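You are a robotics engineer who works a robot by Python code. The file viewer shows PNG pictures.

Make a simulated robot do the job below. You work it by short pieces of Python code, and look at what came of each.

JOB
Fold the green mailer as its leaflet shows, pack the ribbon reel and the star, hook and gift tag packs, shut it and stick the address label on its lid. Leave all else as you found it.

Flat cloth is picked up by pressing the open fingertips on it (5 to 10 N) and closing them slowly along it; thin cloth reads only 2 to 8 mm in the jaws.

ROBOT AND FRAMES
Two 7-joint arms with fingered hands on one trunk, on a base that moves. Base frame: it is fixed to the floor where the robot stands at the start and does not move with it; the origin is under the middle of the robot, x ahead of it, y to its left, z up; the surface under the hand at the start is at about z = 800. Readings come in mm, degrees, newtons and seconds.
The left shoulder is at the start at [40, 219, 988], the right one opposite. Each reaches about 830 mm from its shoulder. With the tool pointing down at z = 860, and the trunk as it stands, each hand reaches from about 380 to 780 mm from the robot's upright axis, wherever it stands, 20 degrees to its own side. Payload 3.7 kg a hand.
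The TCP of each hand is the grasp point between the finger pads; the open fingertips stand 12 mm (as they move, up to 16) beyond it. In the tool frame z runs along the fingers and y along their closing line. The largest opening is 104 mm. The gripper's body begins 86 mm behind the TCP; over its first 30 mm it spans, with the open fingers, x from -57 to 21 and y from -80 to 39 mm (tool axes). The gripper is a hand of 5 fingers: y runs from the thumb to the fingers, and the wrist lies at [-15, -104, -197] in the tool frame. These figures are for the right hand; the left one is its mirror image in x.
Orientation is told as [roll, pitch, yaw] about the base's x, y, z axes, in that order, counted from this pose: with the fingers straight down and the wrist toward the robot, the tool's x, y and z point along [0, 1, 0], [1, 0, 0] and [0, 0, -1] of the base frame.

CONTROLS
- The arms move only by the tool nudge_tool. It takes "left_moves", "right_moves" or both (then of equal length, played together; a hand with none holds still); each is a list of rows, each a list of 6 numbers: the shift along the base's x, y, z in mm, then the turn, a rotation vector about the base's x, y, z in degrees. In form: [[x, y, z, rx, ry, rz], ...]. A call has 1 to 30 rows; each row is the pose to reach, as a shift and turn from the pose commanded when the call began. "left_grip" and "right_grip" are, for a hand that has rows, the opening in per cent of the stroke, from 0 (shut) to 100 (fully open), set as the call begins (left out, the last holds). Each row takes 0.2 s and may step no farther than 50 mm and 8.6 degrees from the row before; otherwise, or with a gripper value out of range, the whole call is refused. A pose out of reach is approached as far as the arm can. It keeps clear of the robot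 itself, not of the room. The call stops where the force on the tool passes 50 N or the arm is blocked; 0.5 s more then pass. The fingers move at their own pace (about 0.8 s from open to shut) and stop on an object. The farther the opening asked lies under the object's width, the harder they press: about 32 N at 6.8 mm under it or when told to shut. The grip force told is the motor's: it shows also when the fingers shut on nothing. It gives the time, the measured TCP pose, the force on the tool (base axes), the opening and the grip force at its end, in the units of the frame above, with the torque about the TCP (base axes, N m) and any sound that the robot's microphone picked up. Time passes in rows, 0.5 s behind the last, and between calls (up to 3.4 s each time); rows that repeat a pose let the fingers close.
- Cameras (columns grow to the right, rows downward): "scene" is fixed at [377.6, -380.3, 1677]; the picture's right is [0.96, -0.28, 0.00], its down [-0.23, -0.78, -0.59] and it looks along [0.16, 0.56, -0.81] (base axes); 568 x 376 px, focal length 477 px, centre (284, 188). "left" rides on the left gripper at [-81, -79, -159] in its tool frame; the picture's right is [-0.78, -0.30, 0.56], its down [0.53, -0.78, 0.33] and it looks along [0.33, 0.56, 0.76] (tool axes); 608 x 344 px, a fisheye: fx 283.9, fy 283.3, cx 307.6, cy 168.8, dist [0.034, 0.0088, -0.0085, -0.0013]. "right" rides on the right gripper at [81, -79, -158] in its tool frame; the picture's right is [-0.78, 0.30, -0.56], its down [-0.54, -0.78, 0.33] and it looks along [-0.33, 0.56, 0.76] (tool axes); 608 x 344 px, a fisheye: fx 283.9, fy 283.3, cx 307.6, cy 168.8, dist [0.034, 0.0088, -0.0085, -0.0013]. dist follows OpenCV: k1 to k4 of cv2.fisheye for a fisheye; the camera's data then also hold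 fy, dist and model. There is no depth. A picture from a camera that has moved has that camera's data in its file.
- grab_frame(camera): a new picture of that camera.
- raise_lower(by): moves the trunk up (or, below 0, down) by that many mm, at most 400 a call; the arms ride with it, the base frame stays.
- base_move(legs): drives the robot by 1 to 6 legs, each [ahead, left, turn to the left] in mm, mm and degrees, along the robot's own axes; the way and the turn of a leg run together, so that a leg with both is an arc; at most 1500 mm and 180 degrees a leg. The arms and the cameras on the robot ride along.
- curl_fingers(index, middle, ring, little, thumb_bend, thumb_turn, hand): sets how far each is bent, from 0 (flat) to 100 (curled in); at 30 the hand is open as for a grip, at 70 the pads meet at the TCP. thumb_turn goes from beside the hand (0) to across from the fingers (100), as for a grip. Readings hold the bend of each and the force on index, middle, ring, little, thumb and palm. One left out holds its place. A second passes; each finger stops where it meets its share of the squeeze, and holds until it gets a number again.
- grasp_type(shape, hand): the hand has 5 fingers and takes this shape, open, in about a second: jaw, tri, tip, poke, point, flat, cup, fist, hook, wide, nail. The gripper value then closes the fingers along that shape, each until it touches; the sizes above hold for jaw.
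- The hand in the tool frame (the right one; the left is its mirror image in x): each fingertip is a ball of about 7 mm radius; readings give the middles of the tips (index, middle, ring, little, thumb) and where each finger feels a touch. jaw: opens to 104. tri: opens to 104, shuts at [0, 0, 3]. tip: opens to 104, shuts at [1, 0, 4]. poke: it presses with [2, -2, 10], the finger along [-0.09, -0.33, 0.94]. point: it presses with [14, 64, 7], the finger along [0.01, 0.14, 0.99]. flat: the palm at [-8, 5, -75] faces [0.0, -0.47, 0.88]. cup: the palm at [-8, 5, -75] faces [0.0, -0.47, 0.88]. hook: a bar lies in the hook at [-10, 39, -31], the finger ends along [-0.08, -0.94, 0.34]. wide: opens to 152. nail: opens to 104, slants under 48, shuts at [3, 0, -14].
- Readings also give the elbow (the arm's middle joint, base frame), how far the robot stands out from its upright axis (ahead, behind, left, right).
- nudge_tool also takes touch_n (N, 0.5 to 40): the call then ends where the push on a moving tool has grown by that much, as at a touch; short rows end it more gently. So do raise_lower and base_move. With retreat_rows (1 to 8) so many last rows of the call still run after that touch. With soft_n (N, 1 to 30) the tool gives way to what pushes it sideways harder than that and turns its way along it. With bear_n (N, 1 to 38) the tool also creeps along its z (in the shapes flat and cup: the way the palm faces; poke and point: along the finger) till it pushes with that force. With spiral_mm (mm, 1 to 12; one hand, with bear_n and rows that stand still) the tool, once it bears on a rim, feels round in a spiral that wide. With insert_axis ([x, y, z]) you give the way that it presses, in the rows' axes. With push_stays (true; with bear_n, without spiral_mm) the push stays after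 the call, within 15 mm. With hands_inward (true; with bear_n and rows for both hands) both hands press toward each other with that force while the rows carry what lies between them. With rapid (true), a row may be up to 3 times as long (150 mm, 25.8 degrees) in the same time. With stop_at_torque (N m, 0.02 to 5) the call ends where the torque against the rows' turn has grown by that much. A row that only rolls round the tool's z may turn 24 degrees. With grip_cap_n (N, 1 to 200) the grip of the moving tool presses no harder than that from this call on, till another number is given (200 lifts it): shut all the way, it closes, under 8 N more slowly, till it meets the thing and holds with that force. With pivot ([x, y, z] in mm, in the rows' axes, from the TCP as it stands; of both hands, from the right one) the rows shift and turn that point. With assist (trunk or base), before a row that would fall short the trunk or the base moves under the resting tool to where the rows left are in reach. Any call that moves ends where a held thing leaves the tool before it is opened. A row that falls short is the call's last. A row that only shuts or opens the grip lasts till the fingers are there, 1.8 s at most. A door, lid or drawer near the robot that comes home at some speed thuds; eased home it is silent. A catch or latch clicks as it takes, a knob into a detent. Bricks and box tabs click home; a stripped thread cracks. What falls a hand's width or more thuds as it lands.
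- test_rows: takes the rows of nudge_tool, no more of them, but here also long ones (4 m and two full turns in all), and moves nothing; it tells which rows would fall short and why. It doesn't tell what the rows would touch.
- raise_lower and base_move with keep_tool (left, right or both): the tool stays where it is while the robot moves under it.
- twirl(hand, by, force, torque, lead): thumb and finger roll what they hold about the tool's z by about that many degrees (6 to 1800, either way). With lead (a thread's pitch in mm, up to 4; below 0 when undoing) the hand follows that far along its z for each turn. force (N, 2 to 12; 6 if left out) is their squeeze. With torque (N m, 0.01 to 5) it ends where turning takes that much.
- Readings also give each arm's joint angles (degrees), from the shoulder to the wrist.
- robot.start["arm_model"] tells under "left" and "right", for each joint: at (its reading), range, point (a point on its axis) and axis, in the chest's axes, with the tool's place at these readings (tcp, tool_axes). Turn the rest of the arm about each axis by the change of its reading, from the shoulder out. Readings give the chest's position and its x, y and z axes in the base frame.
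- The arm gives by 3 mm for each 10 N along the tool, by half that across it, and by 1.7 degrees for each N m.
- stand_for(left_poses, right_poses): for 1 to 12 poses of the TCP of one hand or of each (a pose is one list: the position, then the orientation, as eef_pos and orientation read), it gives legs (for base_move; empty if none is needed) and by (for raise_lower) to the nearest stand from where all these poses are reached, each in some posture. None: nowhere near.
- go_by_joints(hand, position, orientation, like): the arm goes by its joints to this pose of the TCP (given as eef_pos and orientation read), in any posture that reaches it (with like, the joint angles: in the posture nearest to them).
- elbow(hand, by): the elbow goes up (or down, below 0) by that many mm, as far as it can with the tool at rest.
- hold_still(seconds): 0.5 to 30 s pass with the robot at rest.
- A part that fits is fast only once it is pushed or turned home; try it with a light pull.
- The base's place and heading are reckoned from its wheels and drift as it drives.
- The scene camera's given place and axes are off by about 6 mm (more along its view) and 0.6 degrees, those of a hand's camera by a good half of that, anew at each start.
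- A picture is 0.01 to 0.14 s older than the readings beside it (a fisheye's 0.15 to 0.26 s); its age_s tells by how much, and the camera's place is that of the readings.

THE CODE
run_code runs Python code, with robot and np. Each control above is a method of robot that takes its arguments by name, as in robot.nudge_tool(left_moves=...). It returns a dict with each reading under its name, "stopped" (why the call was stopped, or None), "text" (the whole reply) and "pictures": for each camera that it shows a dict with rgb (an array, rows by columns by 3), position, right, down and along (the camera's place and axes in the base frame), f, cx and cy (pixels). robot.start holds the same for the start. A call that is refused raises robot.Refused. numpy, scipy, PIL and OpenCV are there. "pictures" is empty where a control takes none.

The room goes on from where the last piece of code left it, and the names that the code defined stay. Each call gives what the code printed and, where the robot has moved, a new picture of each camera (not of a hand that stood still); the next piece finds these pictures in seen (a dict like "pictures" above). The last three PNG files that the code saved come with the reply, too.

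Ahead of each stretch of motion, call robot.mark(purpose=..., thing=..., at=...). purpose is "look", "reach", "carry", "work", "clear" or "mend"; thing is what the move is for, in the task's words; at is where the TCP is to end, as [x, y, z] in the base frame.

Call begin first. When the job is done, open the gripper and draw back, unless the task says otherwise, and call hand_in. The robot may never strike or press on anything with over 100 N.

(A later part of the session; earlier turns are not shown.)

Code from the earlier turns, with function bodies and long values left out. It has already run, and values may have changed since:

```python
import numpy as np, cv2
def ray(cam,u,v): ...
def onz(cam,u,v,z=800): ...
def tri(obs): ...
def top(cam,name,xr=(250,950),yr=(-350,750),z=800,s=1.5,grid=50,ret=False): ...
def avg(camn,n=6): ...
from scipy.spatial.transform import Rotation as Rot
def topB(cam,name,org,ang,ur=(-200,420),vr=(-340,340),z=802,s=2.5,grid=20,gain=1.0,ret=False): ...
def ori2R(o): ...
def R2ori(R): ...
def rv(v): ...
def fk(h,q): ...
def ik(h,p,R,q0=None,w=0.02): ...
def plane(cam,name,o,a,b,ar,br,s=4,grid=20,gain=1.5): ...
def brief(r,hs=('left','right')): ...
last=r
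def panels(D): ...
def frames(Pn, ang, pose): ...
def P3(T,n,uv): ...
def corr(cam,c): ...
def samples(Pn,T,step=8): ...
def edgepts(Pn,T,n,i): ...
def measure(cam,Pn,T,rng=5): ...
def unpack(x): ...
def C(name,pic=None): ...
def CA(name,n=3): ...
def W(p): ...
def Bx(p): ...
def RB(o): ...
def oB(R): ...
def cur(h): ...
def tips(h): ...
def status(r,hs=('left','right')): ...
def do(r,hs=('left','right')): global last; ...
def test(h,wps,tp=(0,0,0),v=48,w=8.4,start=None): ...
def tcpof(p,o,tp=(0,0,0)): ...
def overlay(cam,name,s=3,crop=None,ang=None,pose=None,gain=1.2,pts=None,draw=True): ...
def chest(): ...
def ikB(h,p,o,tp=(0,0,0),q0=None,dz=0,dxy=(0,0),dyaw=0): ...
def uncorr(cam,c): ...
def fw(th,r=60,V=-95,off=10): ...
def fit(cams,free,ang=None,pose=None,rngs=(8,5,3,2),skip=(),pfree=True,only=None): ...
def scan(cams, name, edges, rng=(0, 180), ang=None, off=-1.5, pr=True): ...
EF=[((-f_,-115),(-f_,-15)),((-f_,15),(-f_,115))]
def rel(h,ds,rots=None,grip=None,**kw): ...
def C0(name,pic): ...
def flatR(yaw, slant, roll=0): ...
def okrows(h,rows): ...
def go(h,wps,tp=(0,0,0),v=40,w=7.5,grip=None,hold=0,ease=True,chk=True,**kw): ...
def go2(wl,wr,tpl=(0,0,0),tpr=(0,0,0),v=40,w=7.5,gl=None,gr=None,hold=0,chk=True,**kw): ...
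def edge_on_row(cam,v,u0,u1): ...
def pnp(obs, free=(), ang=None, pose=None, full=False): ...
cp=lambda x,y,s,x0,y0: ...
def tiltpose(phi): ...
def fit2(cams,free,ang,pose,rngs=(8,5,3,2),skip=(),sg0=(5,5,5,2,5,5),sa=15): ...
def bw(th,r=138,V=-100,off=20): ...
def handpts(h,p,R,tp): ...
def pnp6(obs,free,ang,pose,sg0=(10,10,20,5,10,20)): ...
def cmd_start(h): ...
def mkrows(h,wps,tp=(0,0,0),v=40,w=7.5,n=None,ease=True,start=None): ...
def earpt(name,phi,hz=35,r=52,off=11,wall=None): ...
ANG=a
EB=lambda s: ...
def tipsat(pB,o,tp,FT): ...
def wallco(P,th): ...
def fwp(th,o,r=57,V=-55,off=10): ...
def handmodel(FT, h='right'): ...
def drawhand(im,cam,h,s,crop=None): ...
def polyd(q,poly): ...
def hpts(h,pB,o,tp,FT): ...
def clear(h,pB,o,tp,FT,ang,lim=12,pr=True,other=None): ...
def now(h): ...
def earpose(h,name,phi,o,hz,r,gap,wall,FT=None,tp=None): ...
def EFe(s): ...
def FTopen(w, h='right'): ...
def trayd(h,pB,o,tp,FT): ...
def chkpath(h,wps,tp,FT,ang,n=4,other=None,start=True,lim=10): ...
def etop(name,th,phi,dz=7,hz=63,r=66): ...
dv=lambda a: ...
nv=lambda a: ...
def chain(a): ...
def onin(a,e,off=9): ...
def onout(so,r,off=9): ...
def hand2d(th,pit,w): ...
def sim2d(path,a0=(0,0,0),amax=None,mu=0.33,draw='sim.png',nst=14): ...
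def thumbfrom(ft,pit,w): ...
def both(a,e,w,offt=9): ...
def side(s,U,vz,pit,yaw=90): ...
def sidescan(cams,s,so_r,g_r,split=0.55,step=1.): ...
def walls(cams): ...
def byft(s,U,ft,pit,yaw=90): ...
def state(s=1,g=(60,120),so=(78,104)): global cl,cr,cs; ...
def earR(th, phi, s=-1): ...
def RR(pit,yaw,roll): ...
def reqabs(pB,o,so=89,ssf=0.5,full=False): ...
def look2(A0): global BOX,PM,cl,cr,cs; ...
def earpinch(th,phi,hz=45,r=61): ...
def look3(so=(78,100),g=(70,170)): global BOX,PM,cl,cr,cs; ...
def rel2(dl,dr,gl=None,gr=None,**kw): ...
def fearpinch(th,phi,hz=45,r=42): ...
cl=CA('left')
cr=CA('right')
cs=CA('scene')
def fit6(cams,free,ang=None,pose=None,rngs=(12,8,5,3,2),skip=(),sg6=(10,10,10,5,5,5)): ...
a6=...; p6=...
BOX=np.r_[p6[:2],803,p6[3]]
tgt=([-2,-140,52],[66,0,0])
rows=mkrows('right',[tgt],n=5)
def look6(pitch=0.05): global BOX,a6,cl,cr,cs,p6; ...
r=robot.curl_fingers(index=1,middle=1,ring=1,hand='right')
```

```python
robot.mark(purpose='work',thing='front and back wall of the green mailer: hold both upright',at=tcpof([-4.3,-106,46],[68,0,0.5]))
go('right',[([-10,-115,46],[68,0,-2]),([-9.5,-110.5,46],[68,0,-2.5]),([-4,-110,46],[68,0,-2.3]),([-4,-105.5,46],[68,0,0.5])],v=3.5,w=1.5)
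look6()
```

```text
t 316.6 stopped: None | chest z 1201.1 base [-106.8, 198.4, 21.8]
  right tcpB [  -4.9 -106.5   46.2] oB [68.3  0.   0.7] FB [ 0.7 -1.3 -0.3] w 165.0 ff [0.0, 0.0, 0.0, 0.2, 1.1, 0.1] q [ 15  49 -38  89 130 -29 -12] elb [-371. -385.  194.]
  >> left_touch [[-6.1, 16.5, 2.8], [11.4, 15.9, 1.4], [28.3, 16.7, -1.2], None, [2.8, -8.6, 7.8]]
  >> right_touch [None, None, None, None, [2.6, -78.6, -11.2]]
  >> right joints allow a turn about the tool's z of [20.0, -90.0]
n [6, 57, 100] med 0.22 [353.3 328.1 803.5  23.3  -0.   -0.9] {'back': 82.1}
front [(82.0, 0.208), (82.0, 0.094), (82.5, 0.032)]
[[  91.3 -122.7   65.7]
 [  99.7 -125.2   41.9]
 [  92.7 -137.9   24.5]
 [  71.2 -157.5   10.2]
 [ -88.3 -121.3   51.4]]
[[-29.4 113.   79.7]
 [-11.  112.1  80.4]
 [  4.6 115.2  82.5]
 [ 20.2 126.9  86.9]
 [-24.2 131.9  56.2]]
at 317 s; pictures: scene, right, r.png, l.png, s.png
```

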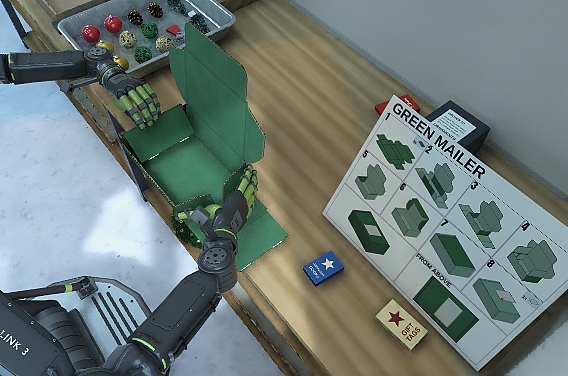

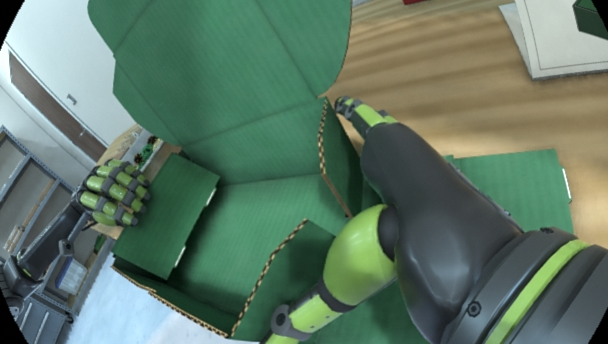

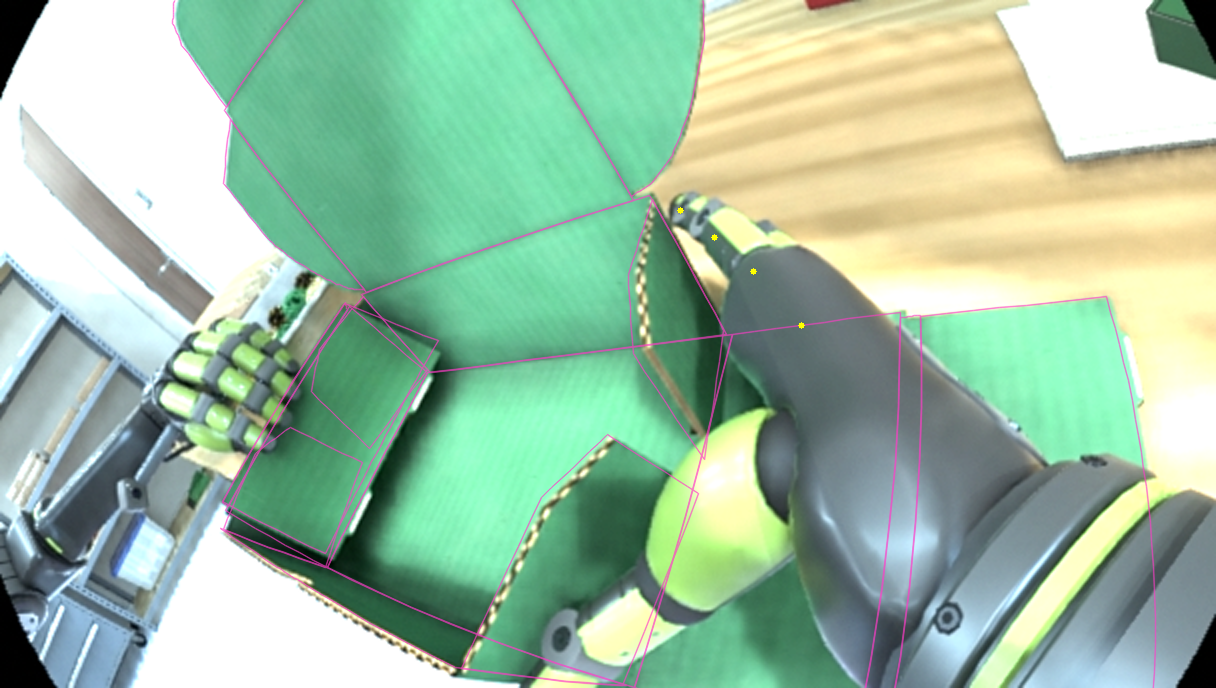

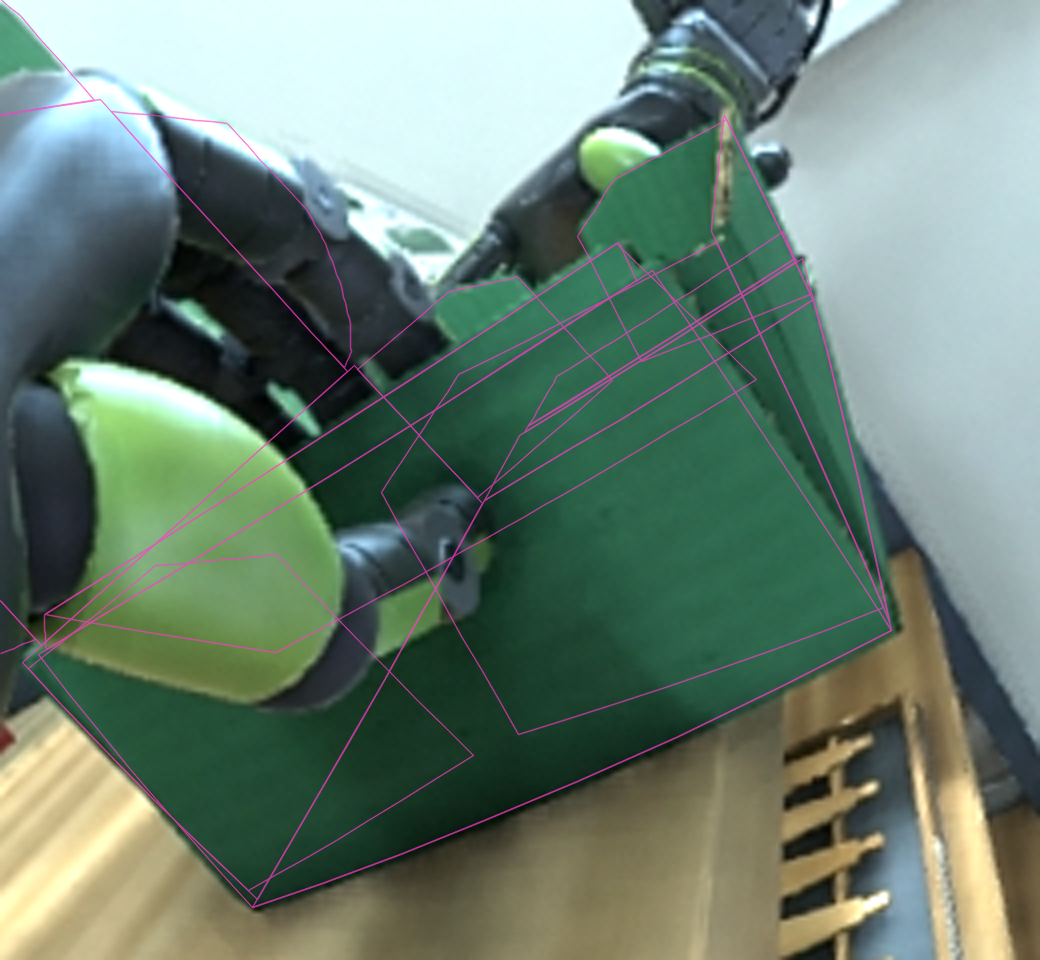

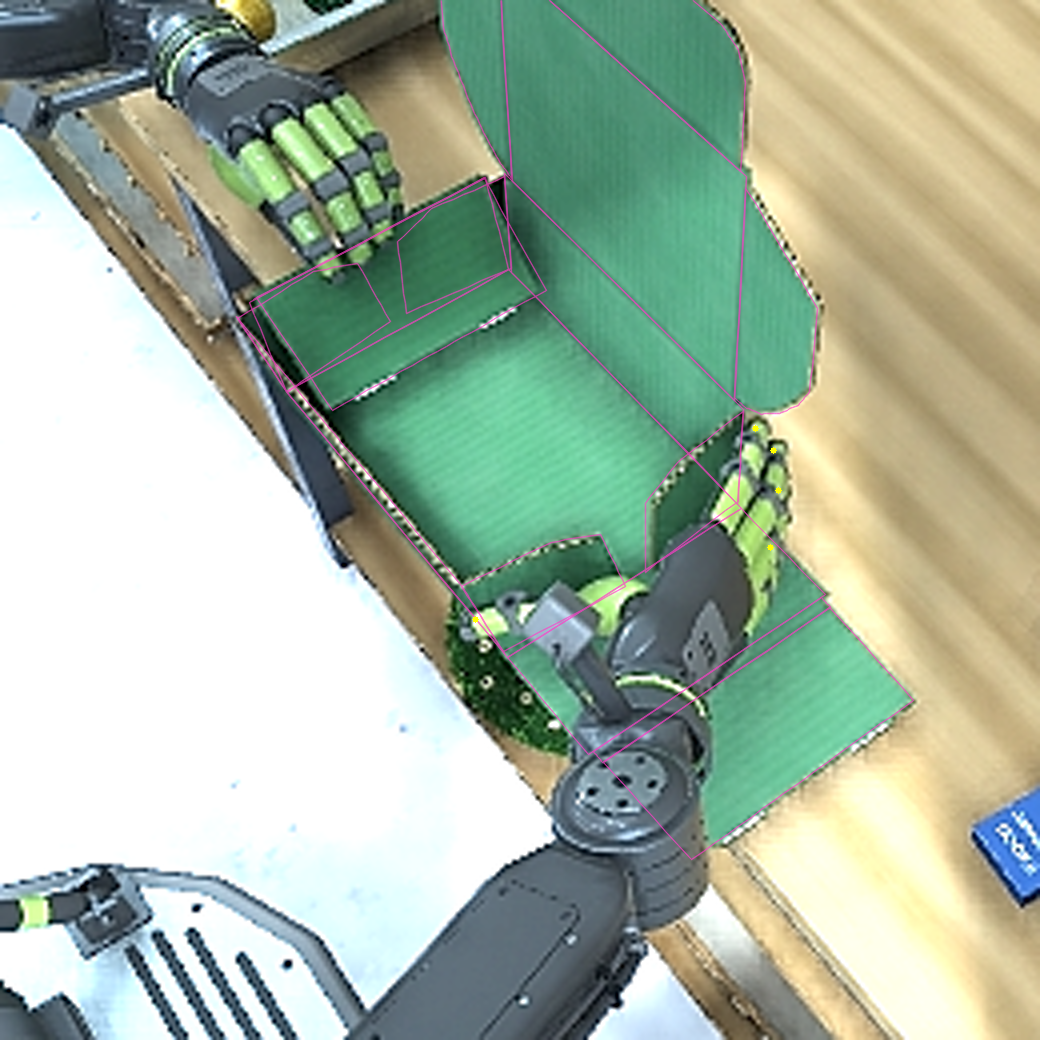

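```python
rel('right',[(0.5,1.5,0),(1,3,0),(2,3.5,0),(3,3.5,0)]+[(3.5,3.5,0)]*8,grip=100,grip_cap_n=6)
print(last['right_fingertips'],last['right_bend'])
look6()
```

```text
t 319.3 stopped: None | chest z 1201.1 base [-106.8, 198.4, 21.8]
  right tcpB [   0.6 -104.6   47.2] oB [68.1 -0.1  0.8] FB [ 0.5 -3.2  0.1] w 152.0 ff [2.0, 0.1, 0.0, 0.0, 3.2, 0.0] q [ 16  48 -38  88 129 -28 -12] elb [-370. -386.  190.]
  >> left_mean force [-1.29, 2.38, 11.72]
  >> left_touch [[-5.6, 15.6, 2.7], [10.6, 16.0, 2.6], [28.1, 16.7, -0.7], None, [3.0, -8.4, 7.4]]
  >> right_mean force [2.36, -4.28, 0.37]
  >> right_touch [[6.9, 77.2, -14.2], None, None, None, [1.6, -79.3, -11.6]]
  >> right joints allow a turn about the tool's z of [20.0, -80.0]
[[5.6, 81.9, -14.4], [-11.5, 83.9, -12.4], [-26.2, 82.3, -17.0], [-46.1, 77.8, -37.1], [-0.3, -83.7, -14.9]] [15.0, 16.0, 13.0, 0.0, 0.0, 100.0]
n [12, 41, 99] med 0.21 [350.9 328.1 804.4  23.   -0.   -0.9] {'back': 91.4}
front [(91.5, 0.18), (90.0, 0.104), (91.0, 0.179)]
[[  85.5 -115.2   57.9]
 [  87.6 -119.7   41.3]
 [  86.3 -129.5   29.4]
 [  82.3 -155.7   18.4]
 [ -80.  -121.2   52.3]]
[[-29.2 112.4  79.8]
 [-10.8 111.6  80.5]
 [  4.8 114.7  82.7]
 [ 20.3 126.5  87. ]
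 [-22.8 132.6  57.5]]
at 319 s; pictures: scene, right, r.png, l.png, s.png
```

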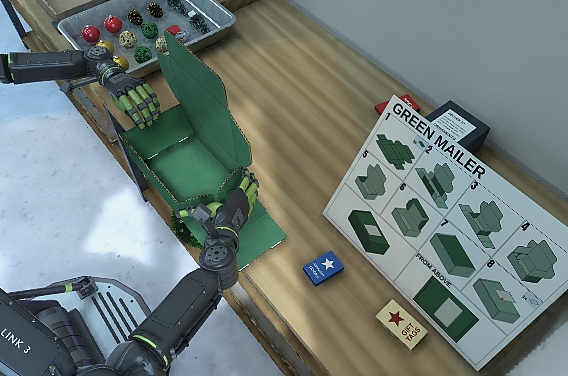

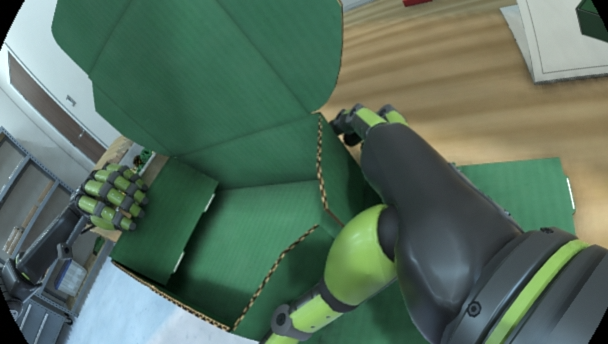

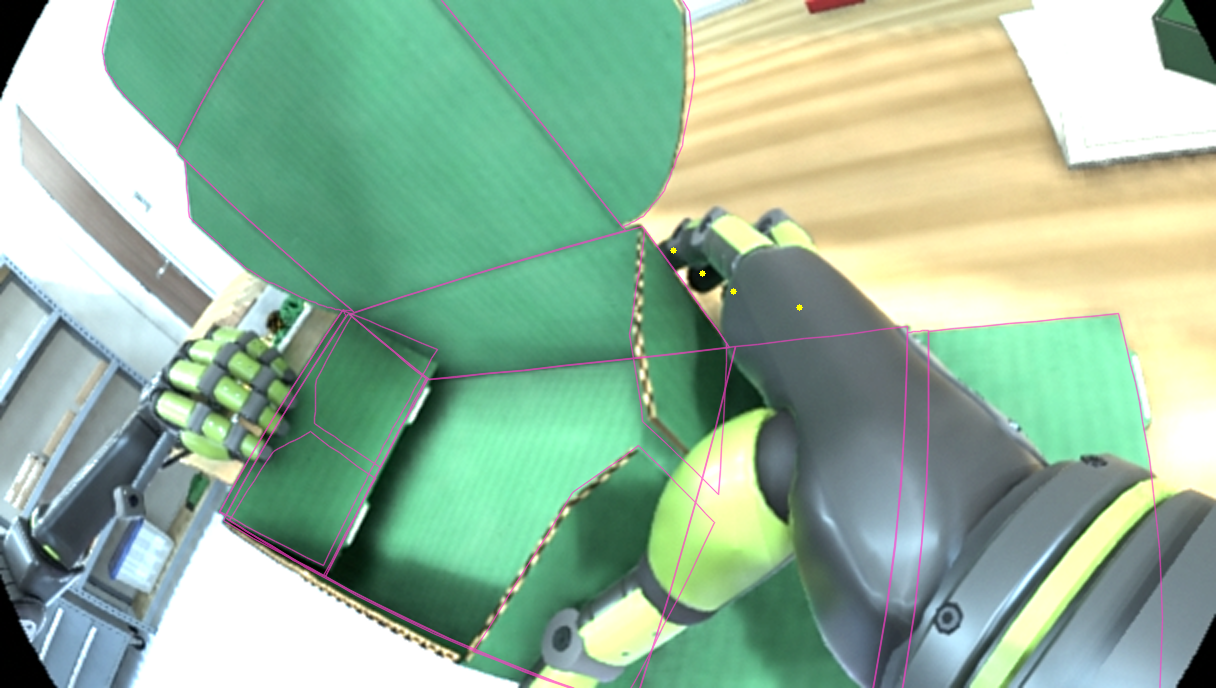

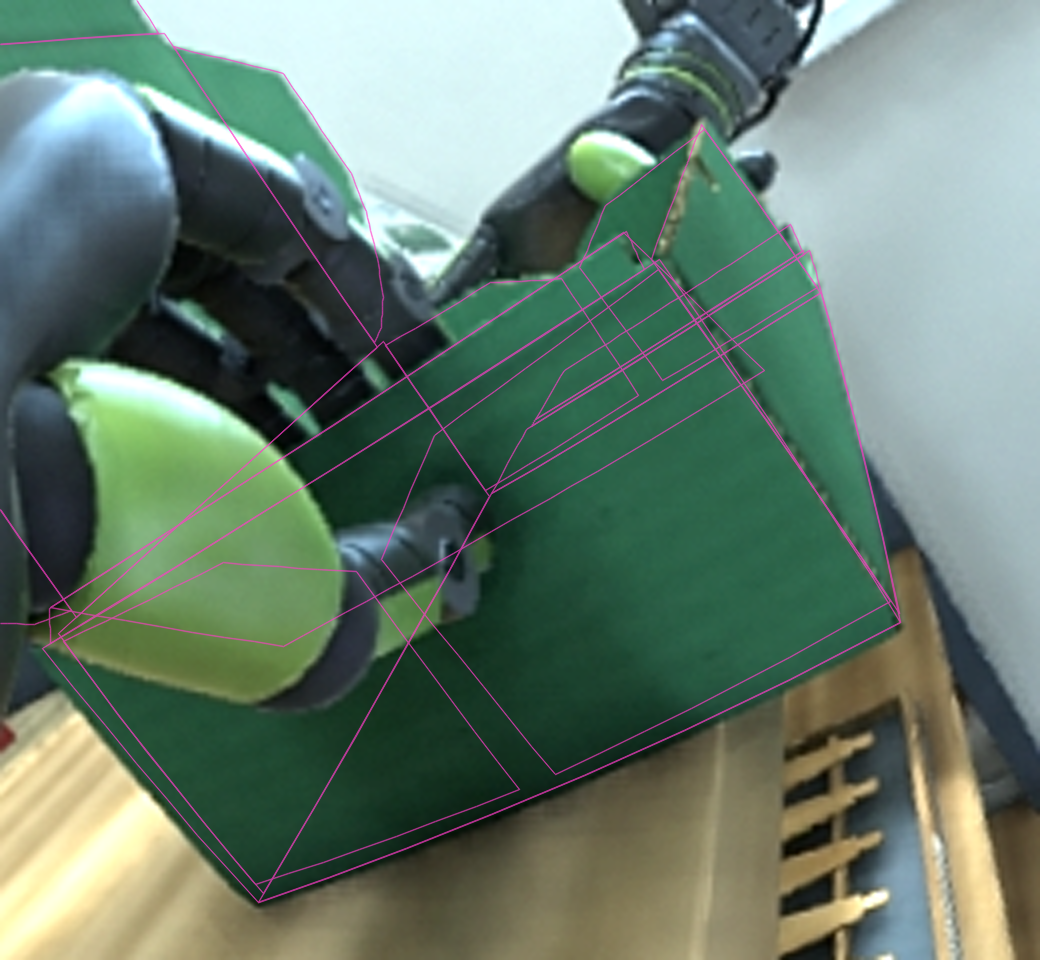

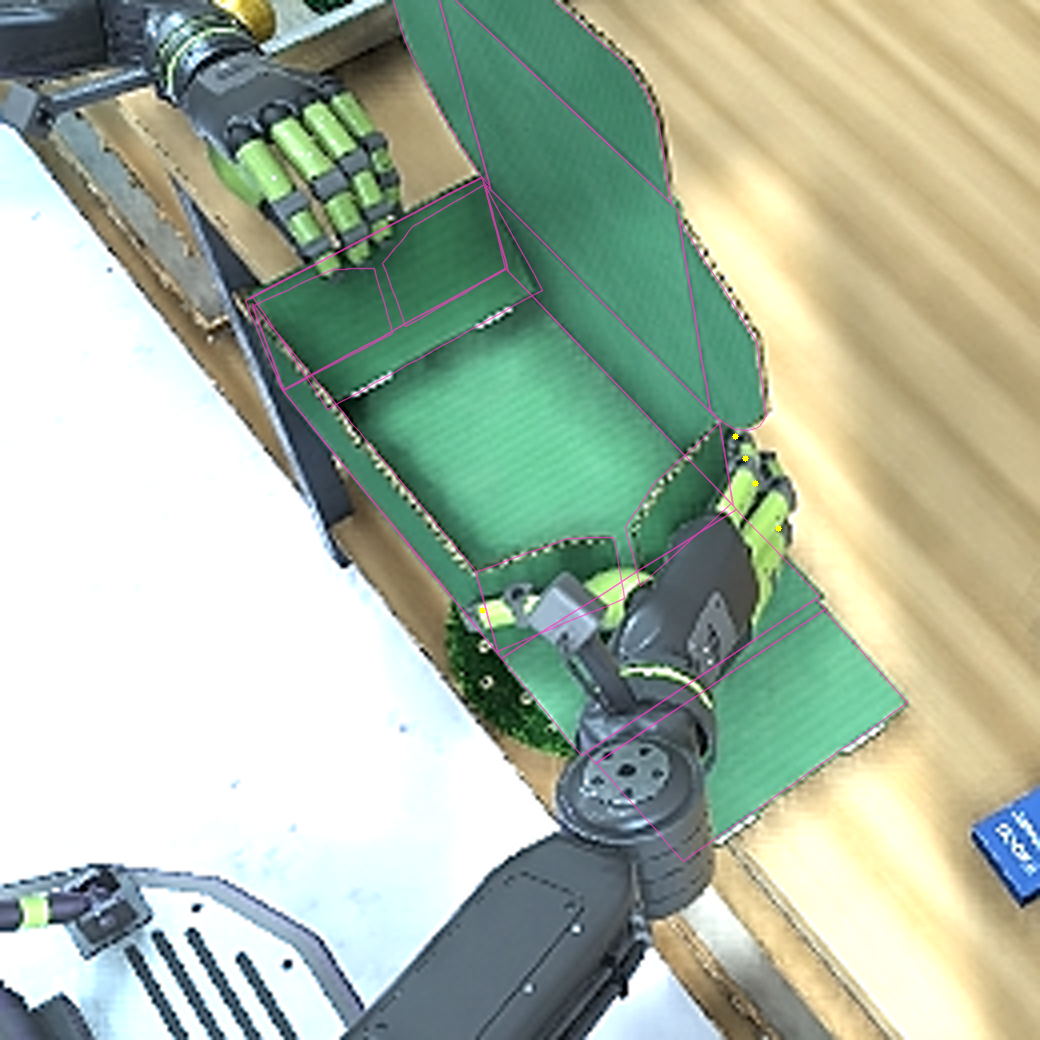

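```python
status(last,('left',))
p0,R0=cur('left'); th0=tips('left')[4]; o0=oB(R0); tp=np.array([0,-10.5,1.0])
# relative path about the thumb tip
Rb=rv([0,0,-BOX[3]])@R0; rows=[]
for pit,dV,dZ in [(-50,-0.5,0),(-44,-1,-1),(-37,-1.5,-3),(-30,-2,-6),(-23,-2,-10),(-16,-2,-14),(-10,-2,-18),(-6,-2,-21),(-5,-2,-22),(-5,-2,-22),(-5,-2,-22)]:
    R=ori2R([0,pit,o0[2]]); d=np.array([0,dV,dZ])+Rb@tp-R@tp
    rows.append(np.r_[d,Rot.from_matrix(R@Rb.T).as_rotvec(degrees=True)])
print(np.round(rows,1))
robot.mark(purpose='work',thing='left inner wall of the green mailer: roll in till the tabs click',at=tcpof(Bx(p0)+rows[-1][:3],[0,-5,-90]))
r=rel('left',rows,grip=3,grip_cap_n=16); status(last,('right',))
look6()
```

```text
t 319.3 stopped: None | chest z 1201.1 base [-106.8, 198.4, 21.8]
  left tcpB [-23.2 127.2  66. ] oB [ -0.1 -53.2 -89.4] FB [-0.9  3.2 10.9] w 21.4 ff [4.9, 2.6, 3.0, 0.2, 8.6, 0.1] q [  28   33  -39   72  136  -69 -100] elb [-284.  436.  163.]
  >> left_mean force [-1.29, 2.38, 11.72]
  >> left_touch [[-5.6, 15.6, 2.7], [10.6, 16.0, 2.6], [28.1, 16.7, -0.7], None, [3.0, -8.4, 7.4]]
  >> right_mean force [2.36, -4.28, 0.37]
  >> right_touch [[6.9, 77.2, -14.2], None, None, None, [1.6, -79.3, -11.6]]
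  >> right joints allow a turn about the tool's z of [20.0, -80.0]
[[  0.   -1.   -0.3   3.2  -0.    0.1]
 [  0.   -2.4  -2.    9.2   0.    0.1]
 [  0.   -3.8  -4.9  16.2   0.1   0.1]
 [  0.   -5.1  -8.9  23.2   0.2   0.1]
 [  0.   -5.8 -14.   30.2   0.3   0.1]
 [  0.   -6.3 -19.2  37.2   0.3   0.1]
 [  0.1  -6.7 -24.2  43.2   0.4   0.1]
 [  0.1  -6.8 -27.9  47.2   0.4   0.1]
 [  0.1  -6.9 -29.1  48.2   0.5   0.1]
 [  0.1  -6.9 -29.1  48.2   0.5   0.1]
 [  0.1  -6.9 -29.1  48.2   0.5   0.1]]
t 321.6 stopped: None | chest z 1201.0 base [-106.8, 198.4, 21.8]
  left tcpB [-21.9 123.   37.7] oB [  0.3  -4.7 -89. ] FB [ 0.6  8.2 13.8] w 17.6 ff [5.4, 1.6, 0.0, 0.2, 15.3, 0.0] q [ 51  38 -66  92  90 -58 -48] elb [-214.  459.  242.]
  >> left_mean force [-3.38, 8.2, 13.54]
  >> left_touch [[-6.9, 8.8, 2.8], [10.7, 8.7, 1.8], None, None, [0.2, -2.2, 1.4]]
  >> right_mean force [1.41, -4.74, -0.64]
  >> right_touch [[7.3, 75.9, -15.8], None, None, None, [2.3, -79.2, -12.2]]
  >> left joints allow a turn about the tool's z of [140.0, -130.0]
t 321.6 stopped: None | chest z 1201.0 base [-106.8, 198.4, 21.8]
  right tcpB [   2.2 -104.4   48. ] oB [68.2 -0.2  1.5] FB [-0.  -4.4 -0.7] w 151.6 ff [1.7, 0.1, 0.0, 0.0, 3.5, 0.1] q [ 16  48 -38  88 129 -29 -12] elb [-363. -391.  194.]
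  >> left_mean force [-3.38, 8.2, 13.54]
  >> left_touch [[-6.9, 8.8, 2.8], [10.7, 8.7, 1.8], None, None, [0.2, -2.2, 1.4]]
  >> right_mean force [1.41, -4.74, -0.64]
  >> right_touch [[7.3, 75.9, -15.8], None, None, None, [2.3, -79.2, -12.2]]
  >> left joints allow a turn about the tool's z of [140.0, -130.0]
n [32, 52, 103] med 0.25 [350.8 328.  804.3  22.9  -0.   -0.5] {'back': 91.4}
front [(91.5, 0.257), (90.0, 0.099), (91.0, 0.179)]
[[  84.5 -112.9   59.5]
 [  86.8 -117.7   42.2]
 [  85.6 -127.5   30.3]
 [  81.9 -153.7   19.2]
 [ -80.8 -120.7   53. ]]
[[-26.7 108.3  36. ]
 [-10.9 107.8  36.9]
 [  5.1 106.4  40.6]
 [ 20.4 108.8  52.3]
 [-21.7 130.   37.1]]
at 322 s; pictures: scene, left, r.png, l.png, s.png
```

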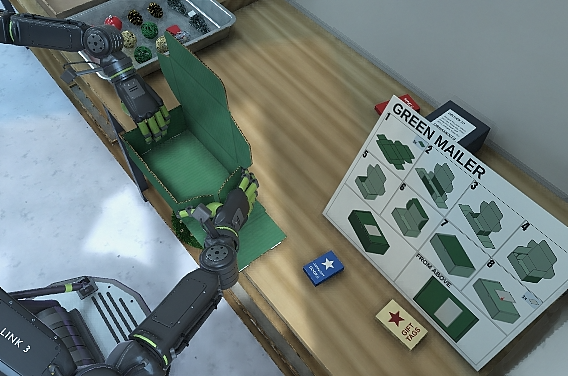

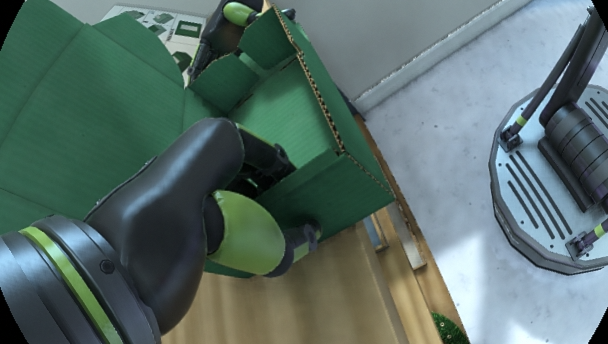

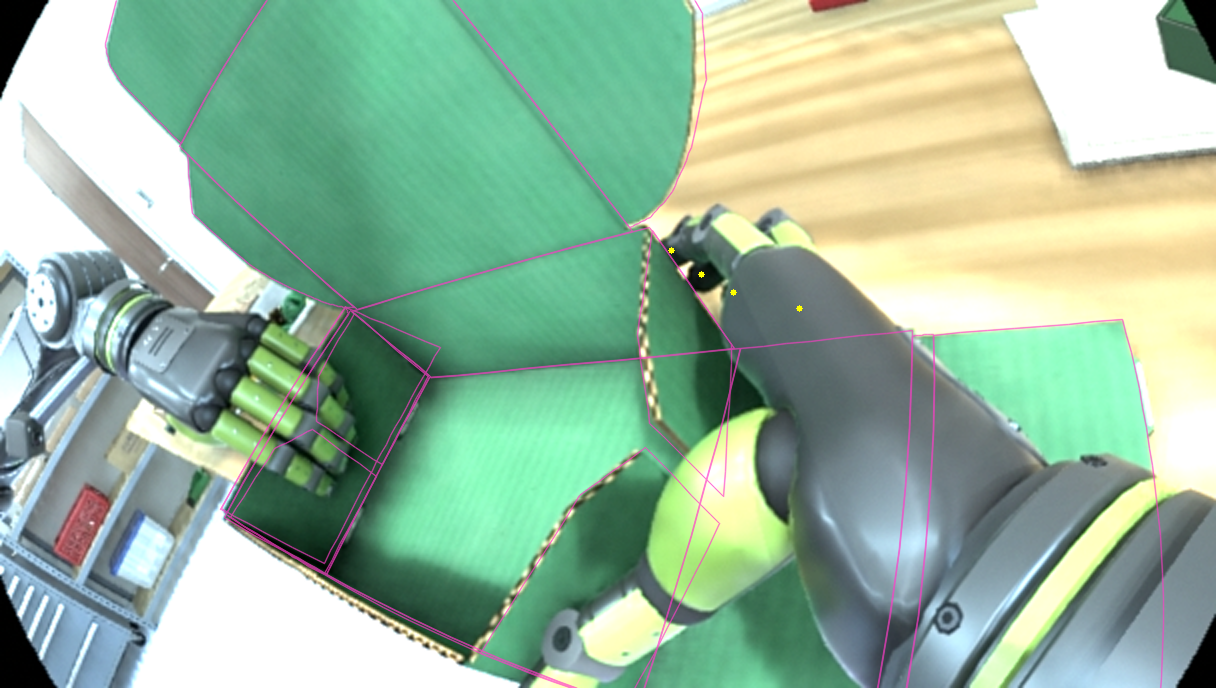

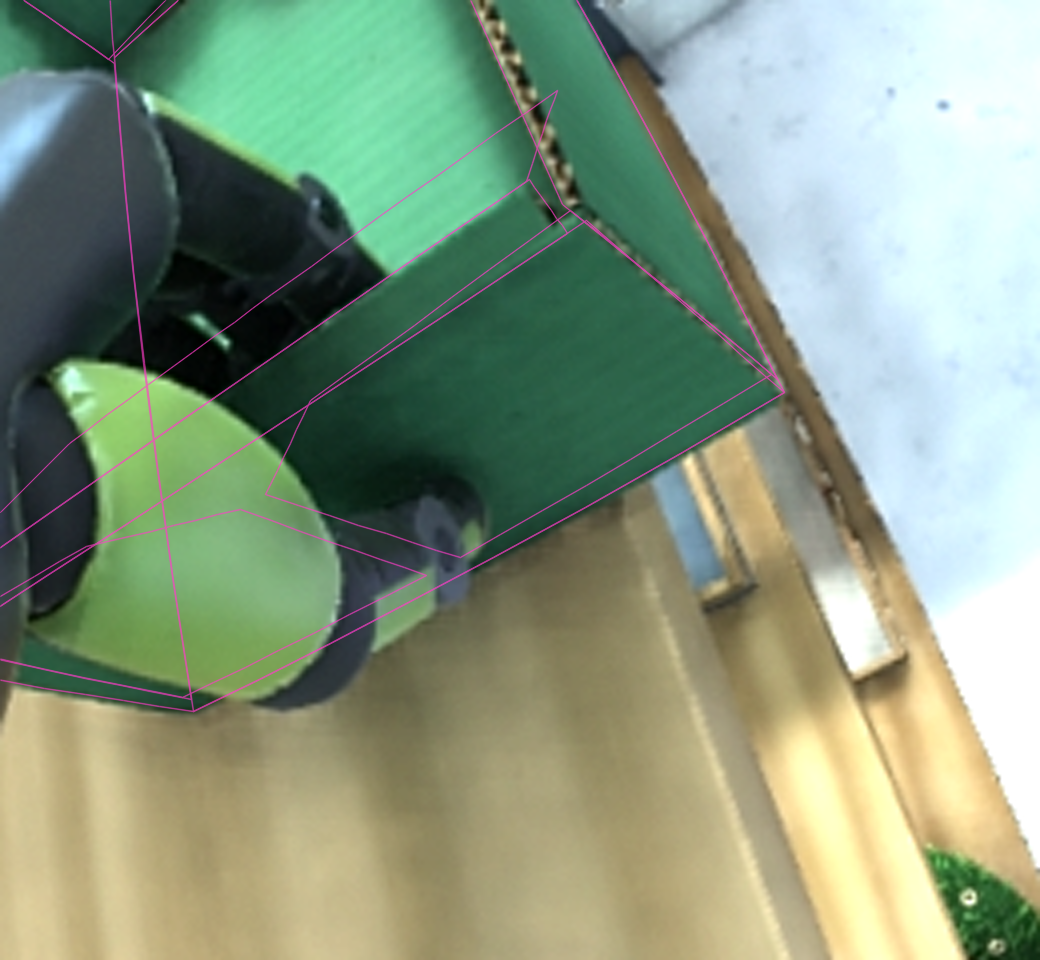

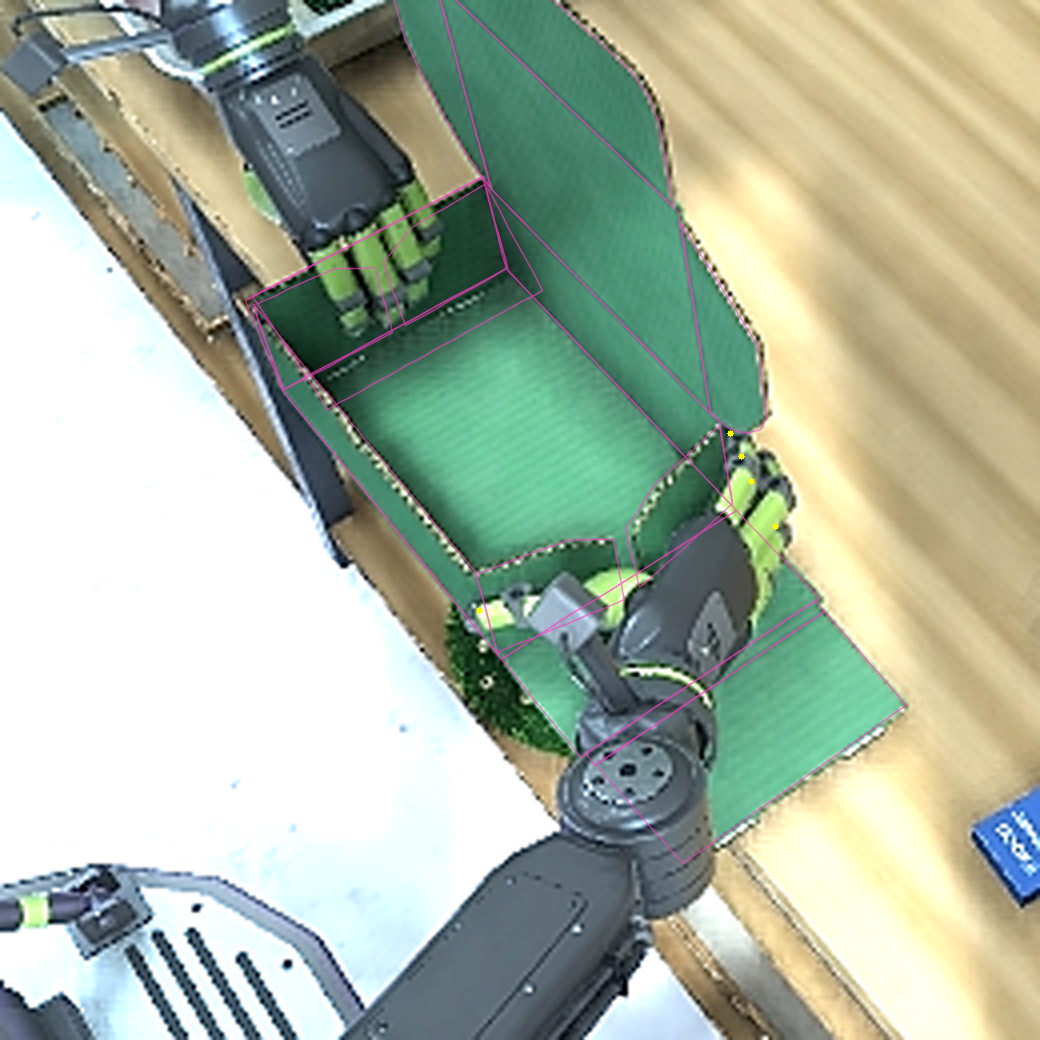

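```python
print([l for l in r['text'].split('\n') if any(k in l.lower() for k in('sound','click','heard','micro'))]); print(r['text'][-600:])
A={**ANG,'soL':90,'ssL':90,'siL':90}
overlay(cr,'r.png',s=8,gain=2.8,crop=(100,140,240,300),ang=A,pose=p6)
overlay(cl,'l.png',s=9,gain=2.6,crop=(290,110,410,220),ang=A,pose=p6)
overlay(cs,'s.png',s=11,gain=2.6,crop=(110,95,200,175),ang=A,pose=p6)
```

```text
[]
: [[6.4, 81.8, -14.3], [-11.5, 83.9, -12.4], [-26.2, 82.3, -17.0], [-46.1, 77.8, -37.1], [-0.3, -83.7, -14.9]]
right_touch: [[7.3, 75.9, -15.8], -, -, -, [2.3, -79.2, -12.2]]
right_joint angles: [16.3, 48.2, -38.2, 88.1, 129.2, -29.0, -11.8]
right_elbow: [169.3, -173.0, 996.5]
left joints allow a turn about the tool's z of: [140.0, -130.0]
trunk travel left (down, up): [-438.0, 33.0]
robot x, y, heading: [-106.8, 198.4, 21.8]
stands out: [575.0, 317.0, 476.0, 524.0]
chest position: [-106.4, 201.1, 1201.0]
chest axes: [[0.9289, 0.3702, -0.0007], [-0.3702, 0.9289, 0.0001], [0.0007, 0.0001, 1.0]]
at 322 s; pictures: r.png, l.png, s.png
```

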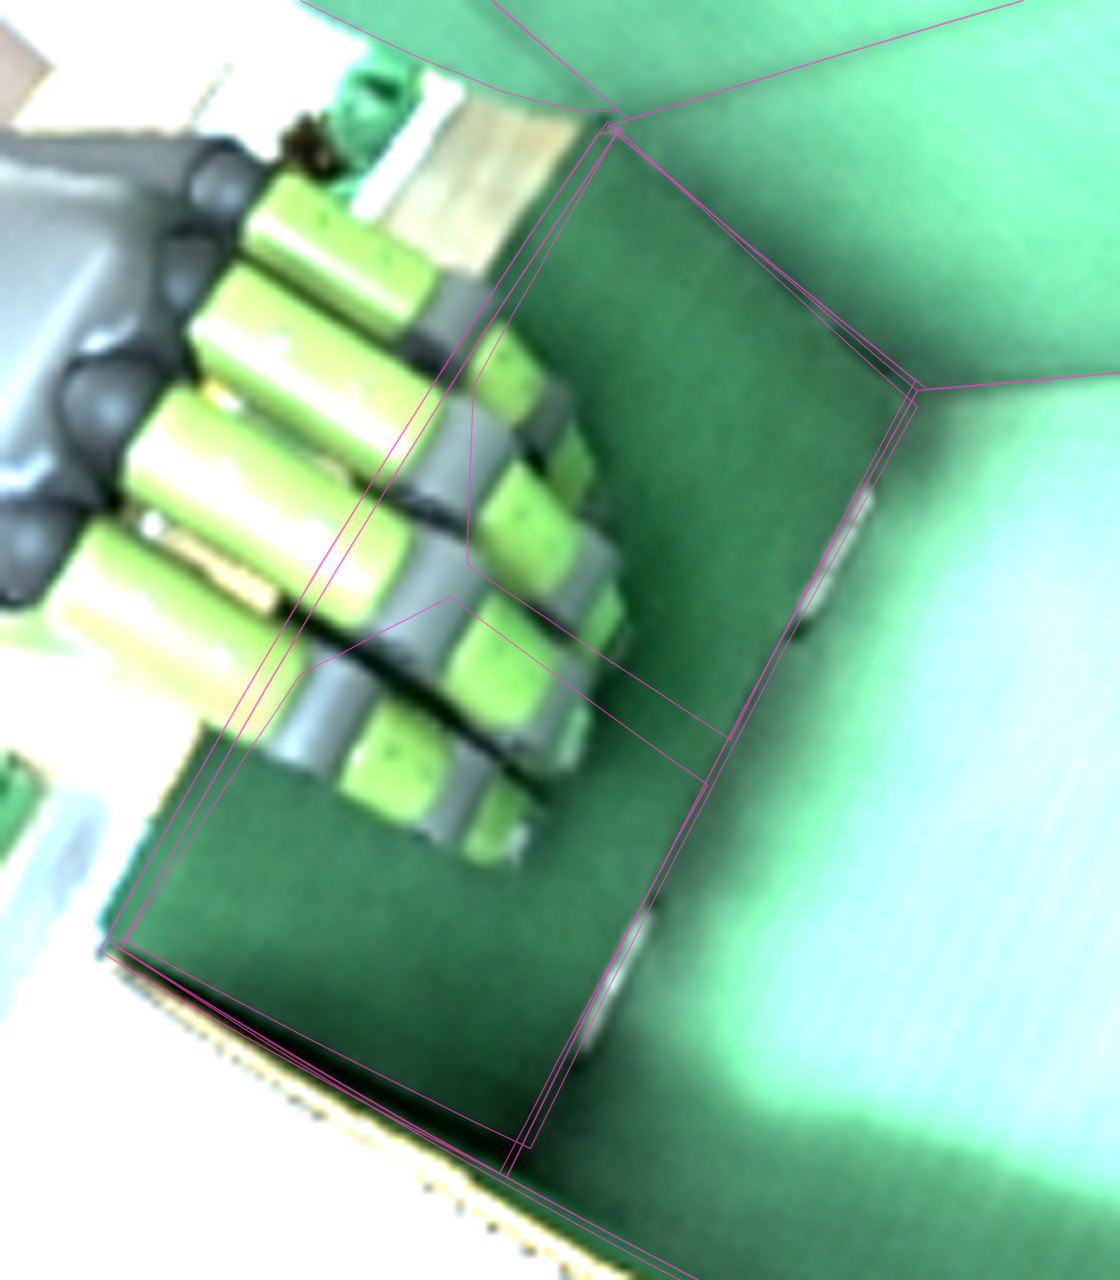

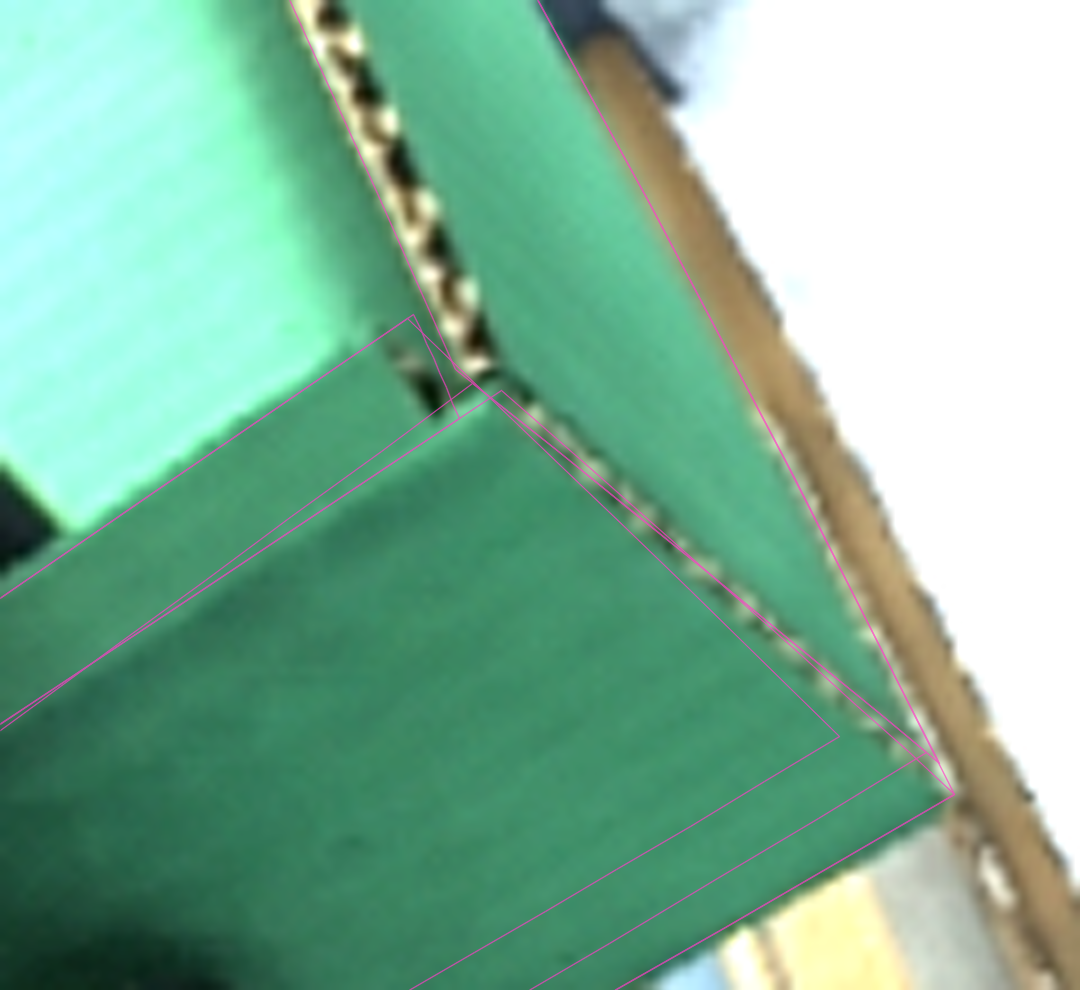

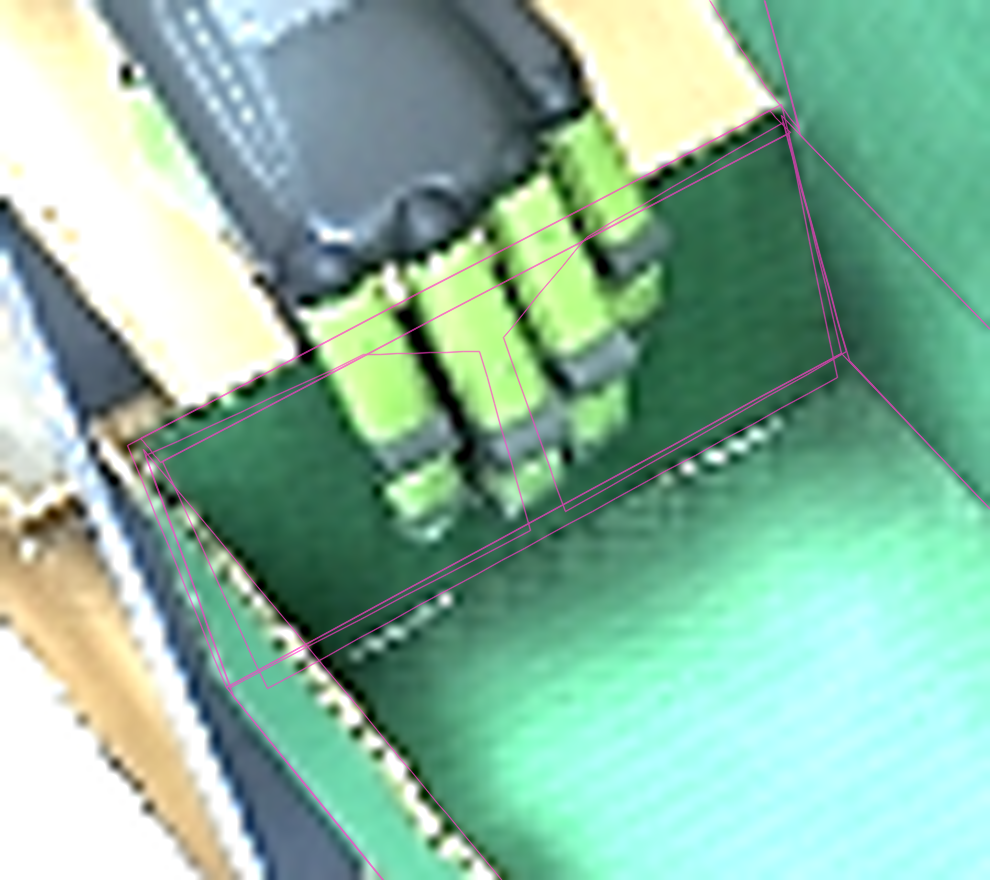

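```python
def snd(r): print('SOUND:',[(k,r[k]) for k in r if any(s in k.lower() for s in('sound','heard','micro'))],[l for l in r['text'].split('\n') if any(k in l.lower() for k in('sound','click','heard','micro'))])
r=rel('left',[(0,0.7,-0.5),(0,1.4,-1),(0,2,-1.5),(0,2,-1.5),(0,2,-1.5),(0,2,-1.5)],grip=0,grip_cap_n=200); snd(r); status(last,('right',))
look6()
overlay(cr,'r.png',s=8,gain=2.8,crop=(100,140,240,300),ang=A,pose=p6)
overlay(cl,'l.png',s=9,gain=2.6,crop=(290,110,410,220),ang=A,pose=p6)
overlay(cs,'s.png',s=11,gain=2.6,crop=(110,95,200,175),ang=A,pose=p6)
```

```text
t 323.1 stopped: None | chest z 1201.0 base [-106.8, 198.4, 21.8]
  left tcpB [-22.  123.6  36.8] oB [  0.3  -4.9 -89.4] FB [-1.9  8.6 14.4] w 14.9 ff [13.3, 5.8, 2.7, 1.5, 31.6, 0.0] q [ 51  38 -66  92  90 -58 -49] elb [-214.  459.  242.]
  >> left_mean force [-5.68, 7.33, 14.87]
  >> left_touch [[-4.0, 9.3, 1.9], [11.1, 8.8, 2.1], [27.5, 10.3, -1.1], [43.2, 11.0, -13.5], [0.0, 0.5, 0.0]]
  >> right_mean force [2.38, -3.99, -1.01]
  >> right_touch [[7.5, 75.9, -17.1], None, None, None, [1.9, -79.0, -11.9]]
  >> left joints allow a turn about the tool's z of [140.0, -130.0]
SOUND: [] []
t 323.1 stopped: None | chest z 1201.0 base [-106.8, 198.4, 21.8]
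  right tcpB [   2.4 -104.2   48.2] oB [68.2 -0.3  1.6] FB [ 0.8 -3.5 -1.5] w 152.1 ff [1.7, 0.0, 0.1, 0.0, 3.7, 0.0] q [ 16  48 -38  88 129 -29 -12] elb [-362. -391.  193.]
  >> left_mean force [-5.68, 7.33, 14.87]
  >> left_touch [[-4.0, 9.3, 1.9], [11.1, 8.8, 2.1], [27.5, 10.3, -1.1], [43.2, 11.0, -13.5], [0.0, 0.5, 0.0]]
  >> right_mean force [2.38, -3.99, -1.01]
  >> right_touch [[7.5, 75.9, -17.1], None, None, None, [1.9, -79.0, -11.9]]
  >> left joints allow a turn about the tool's z of [140.0, -130.0]
n [34, 52, 105] med 0.26 [350.6 328.3 804.5  22.8  -0.   -0.5] {'back': 91.4}
front [(91.0, 0.249), (90.0, 0.095), (91.0, 0.171)]
[[  84.9 -114.4   60.4]
 [  86.8 -117.8   42.6]
 [  85.6 -127.6   30.6]
 [  81.9 -153.8   19.6]
 [ -80.2 -122.7   54.2]]
[[-27.2 110.6  34.8]
 [-10.3 109.   36.1]
 [  5.4 107.8  38.4]
 [ 20.9 109.7  49.8]
 [-22.  127.1  38.1]]
at 323 s; pictures: scene, r.png, l.png, s.png
```

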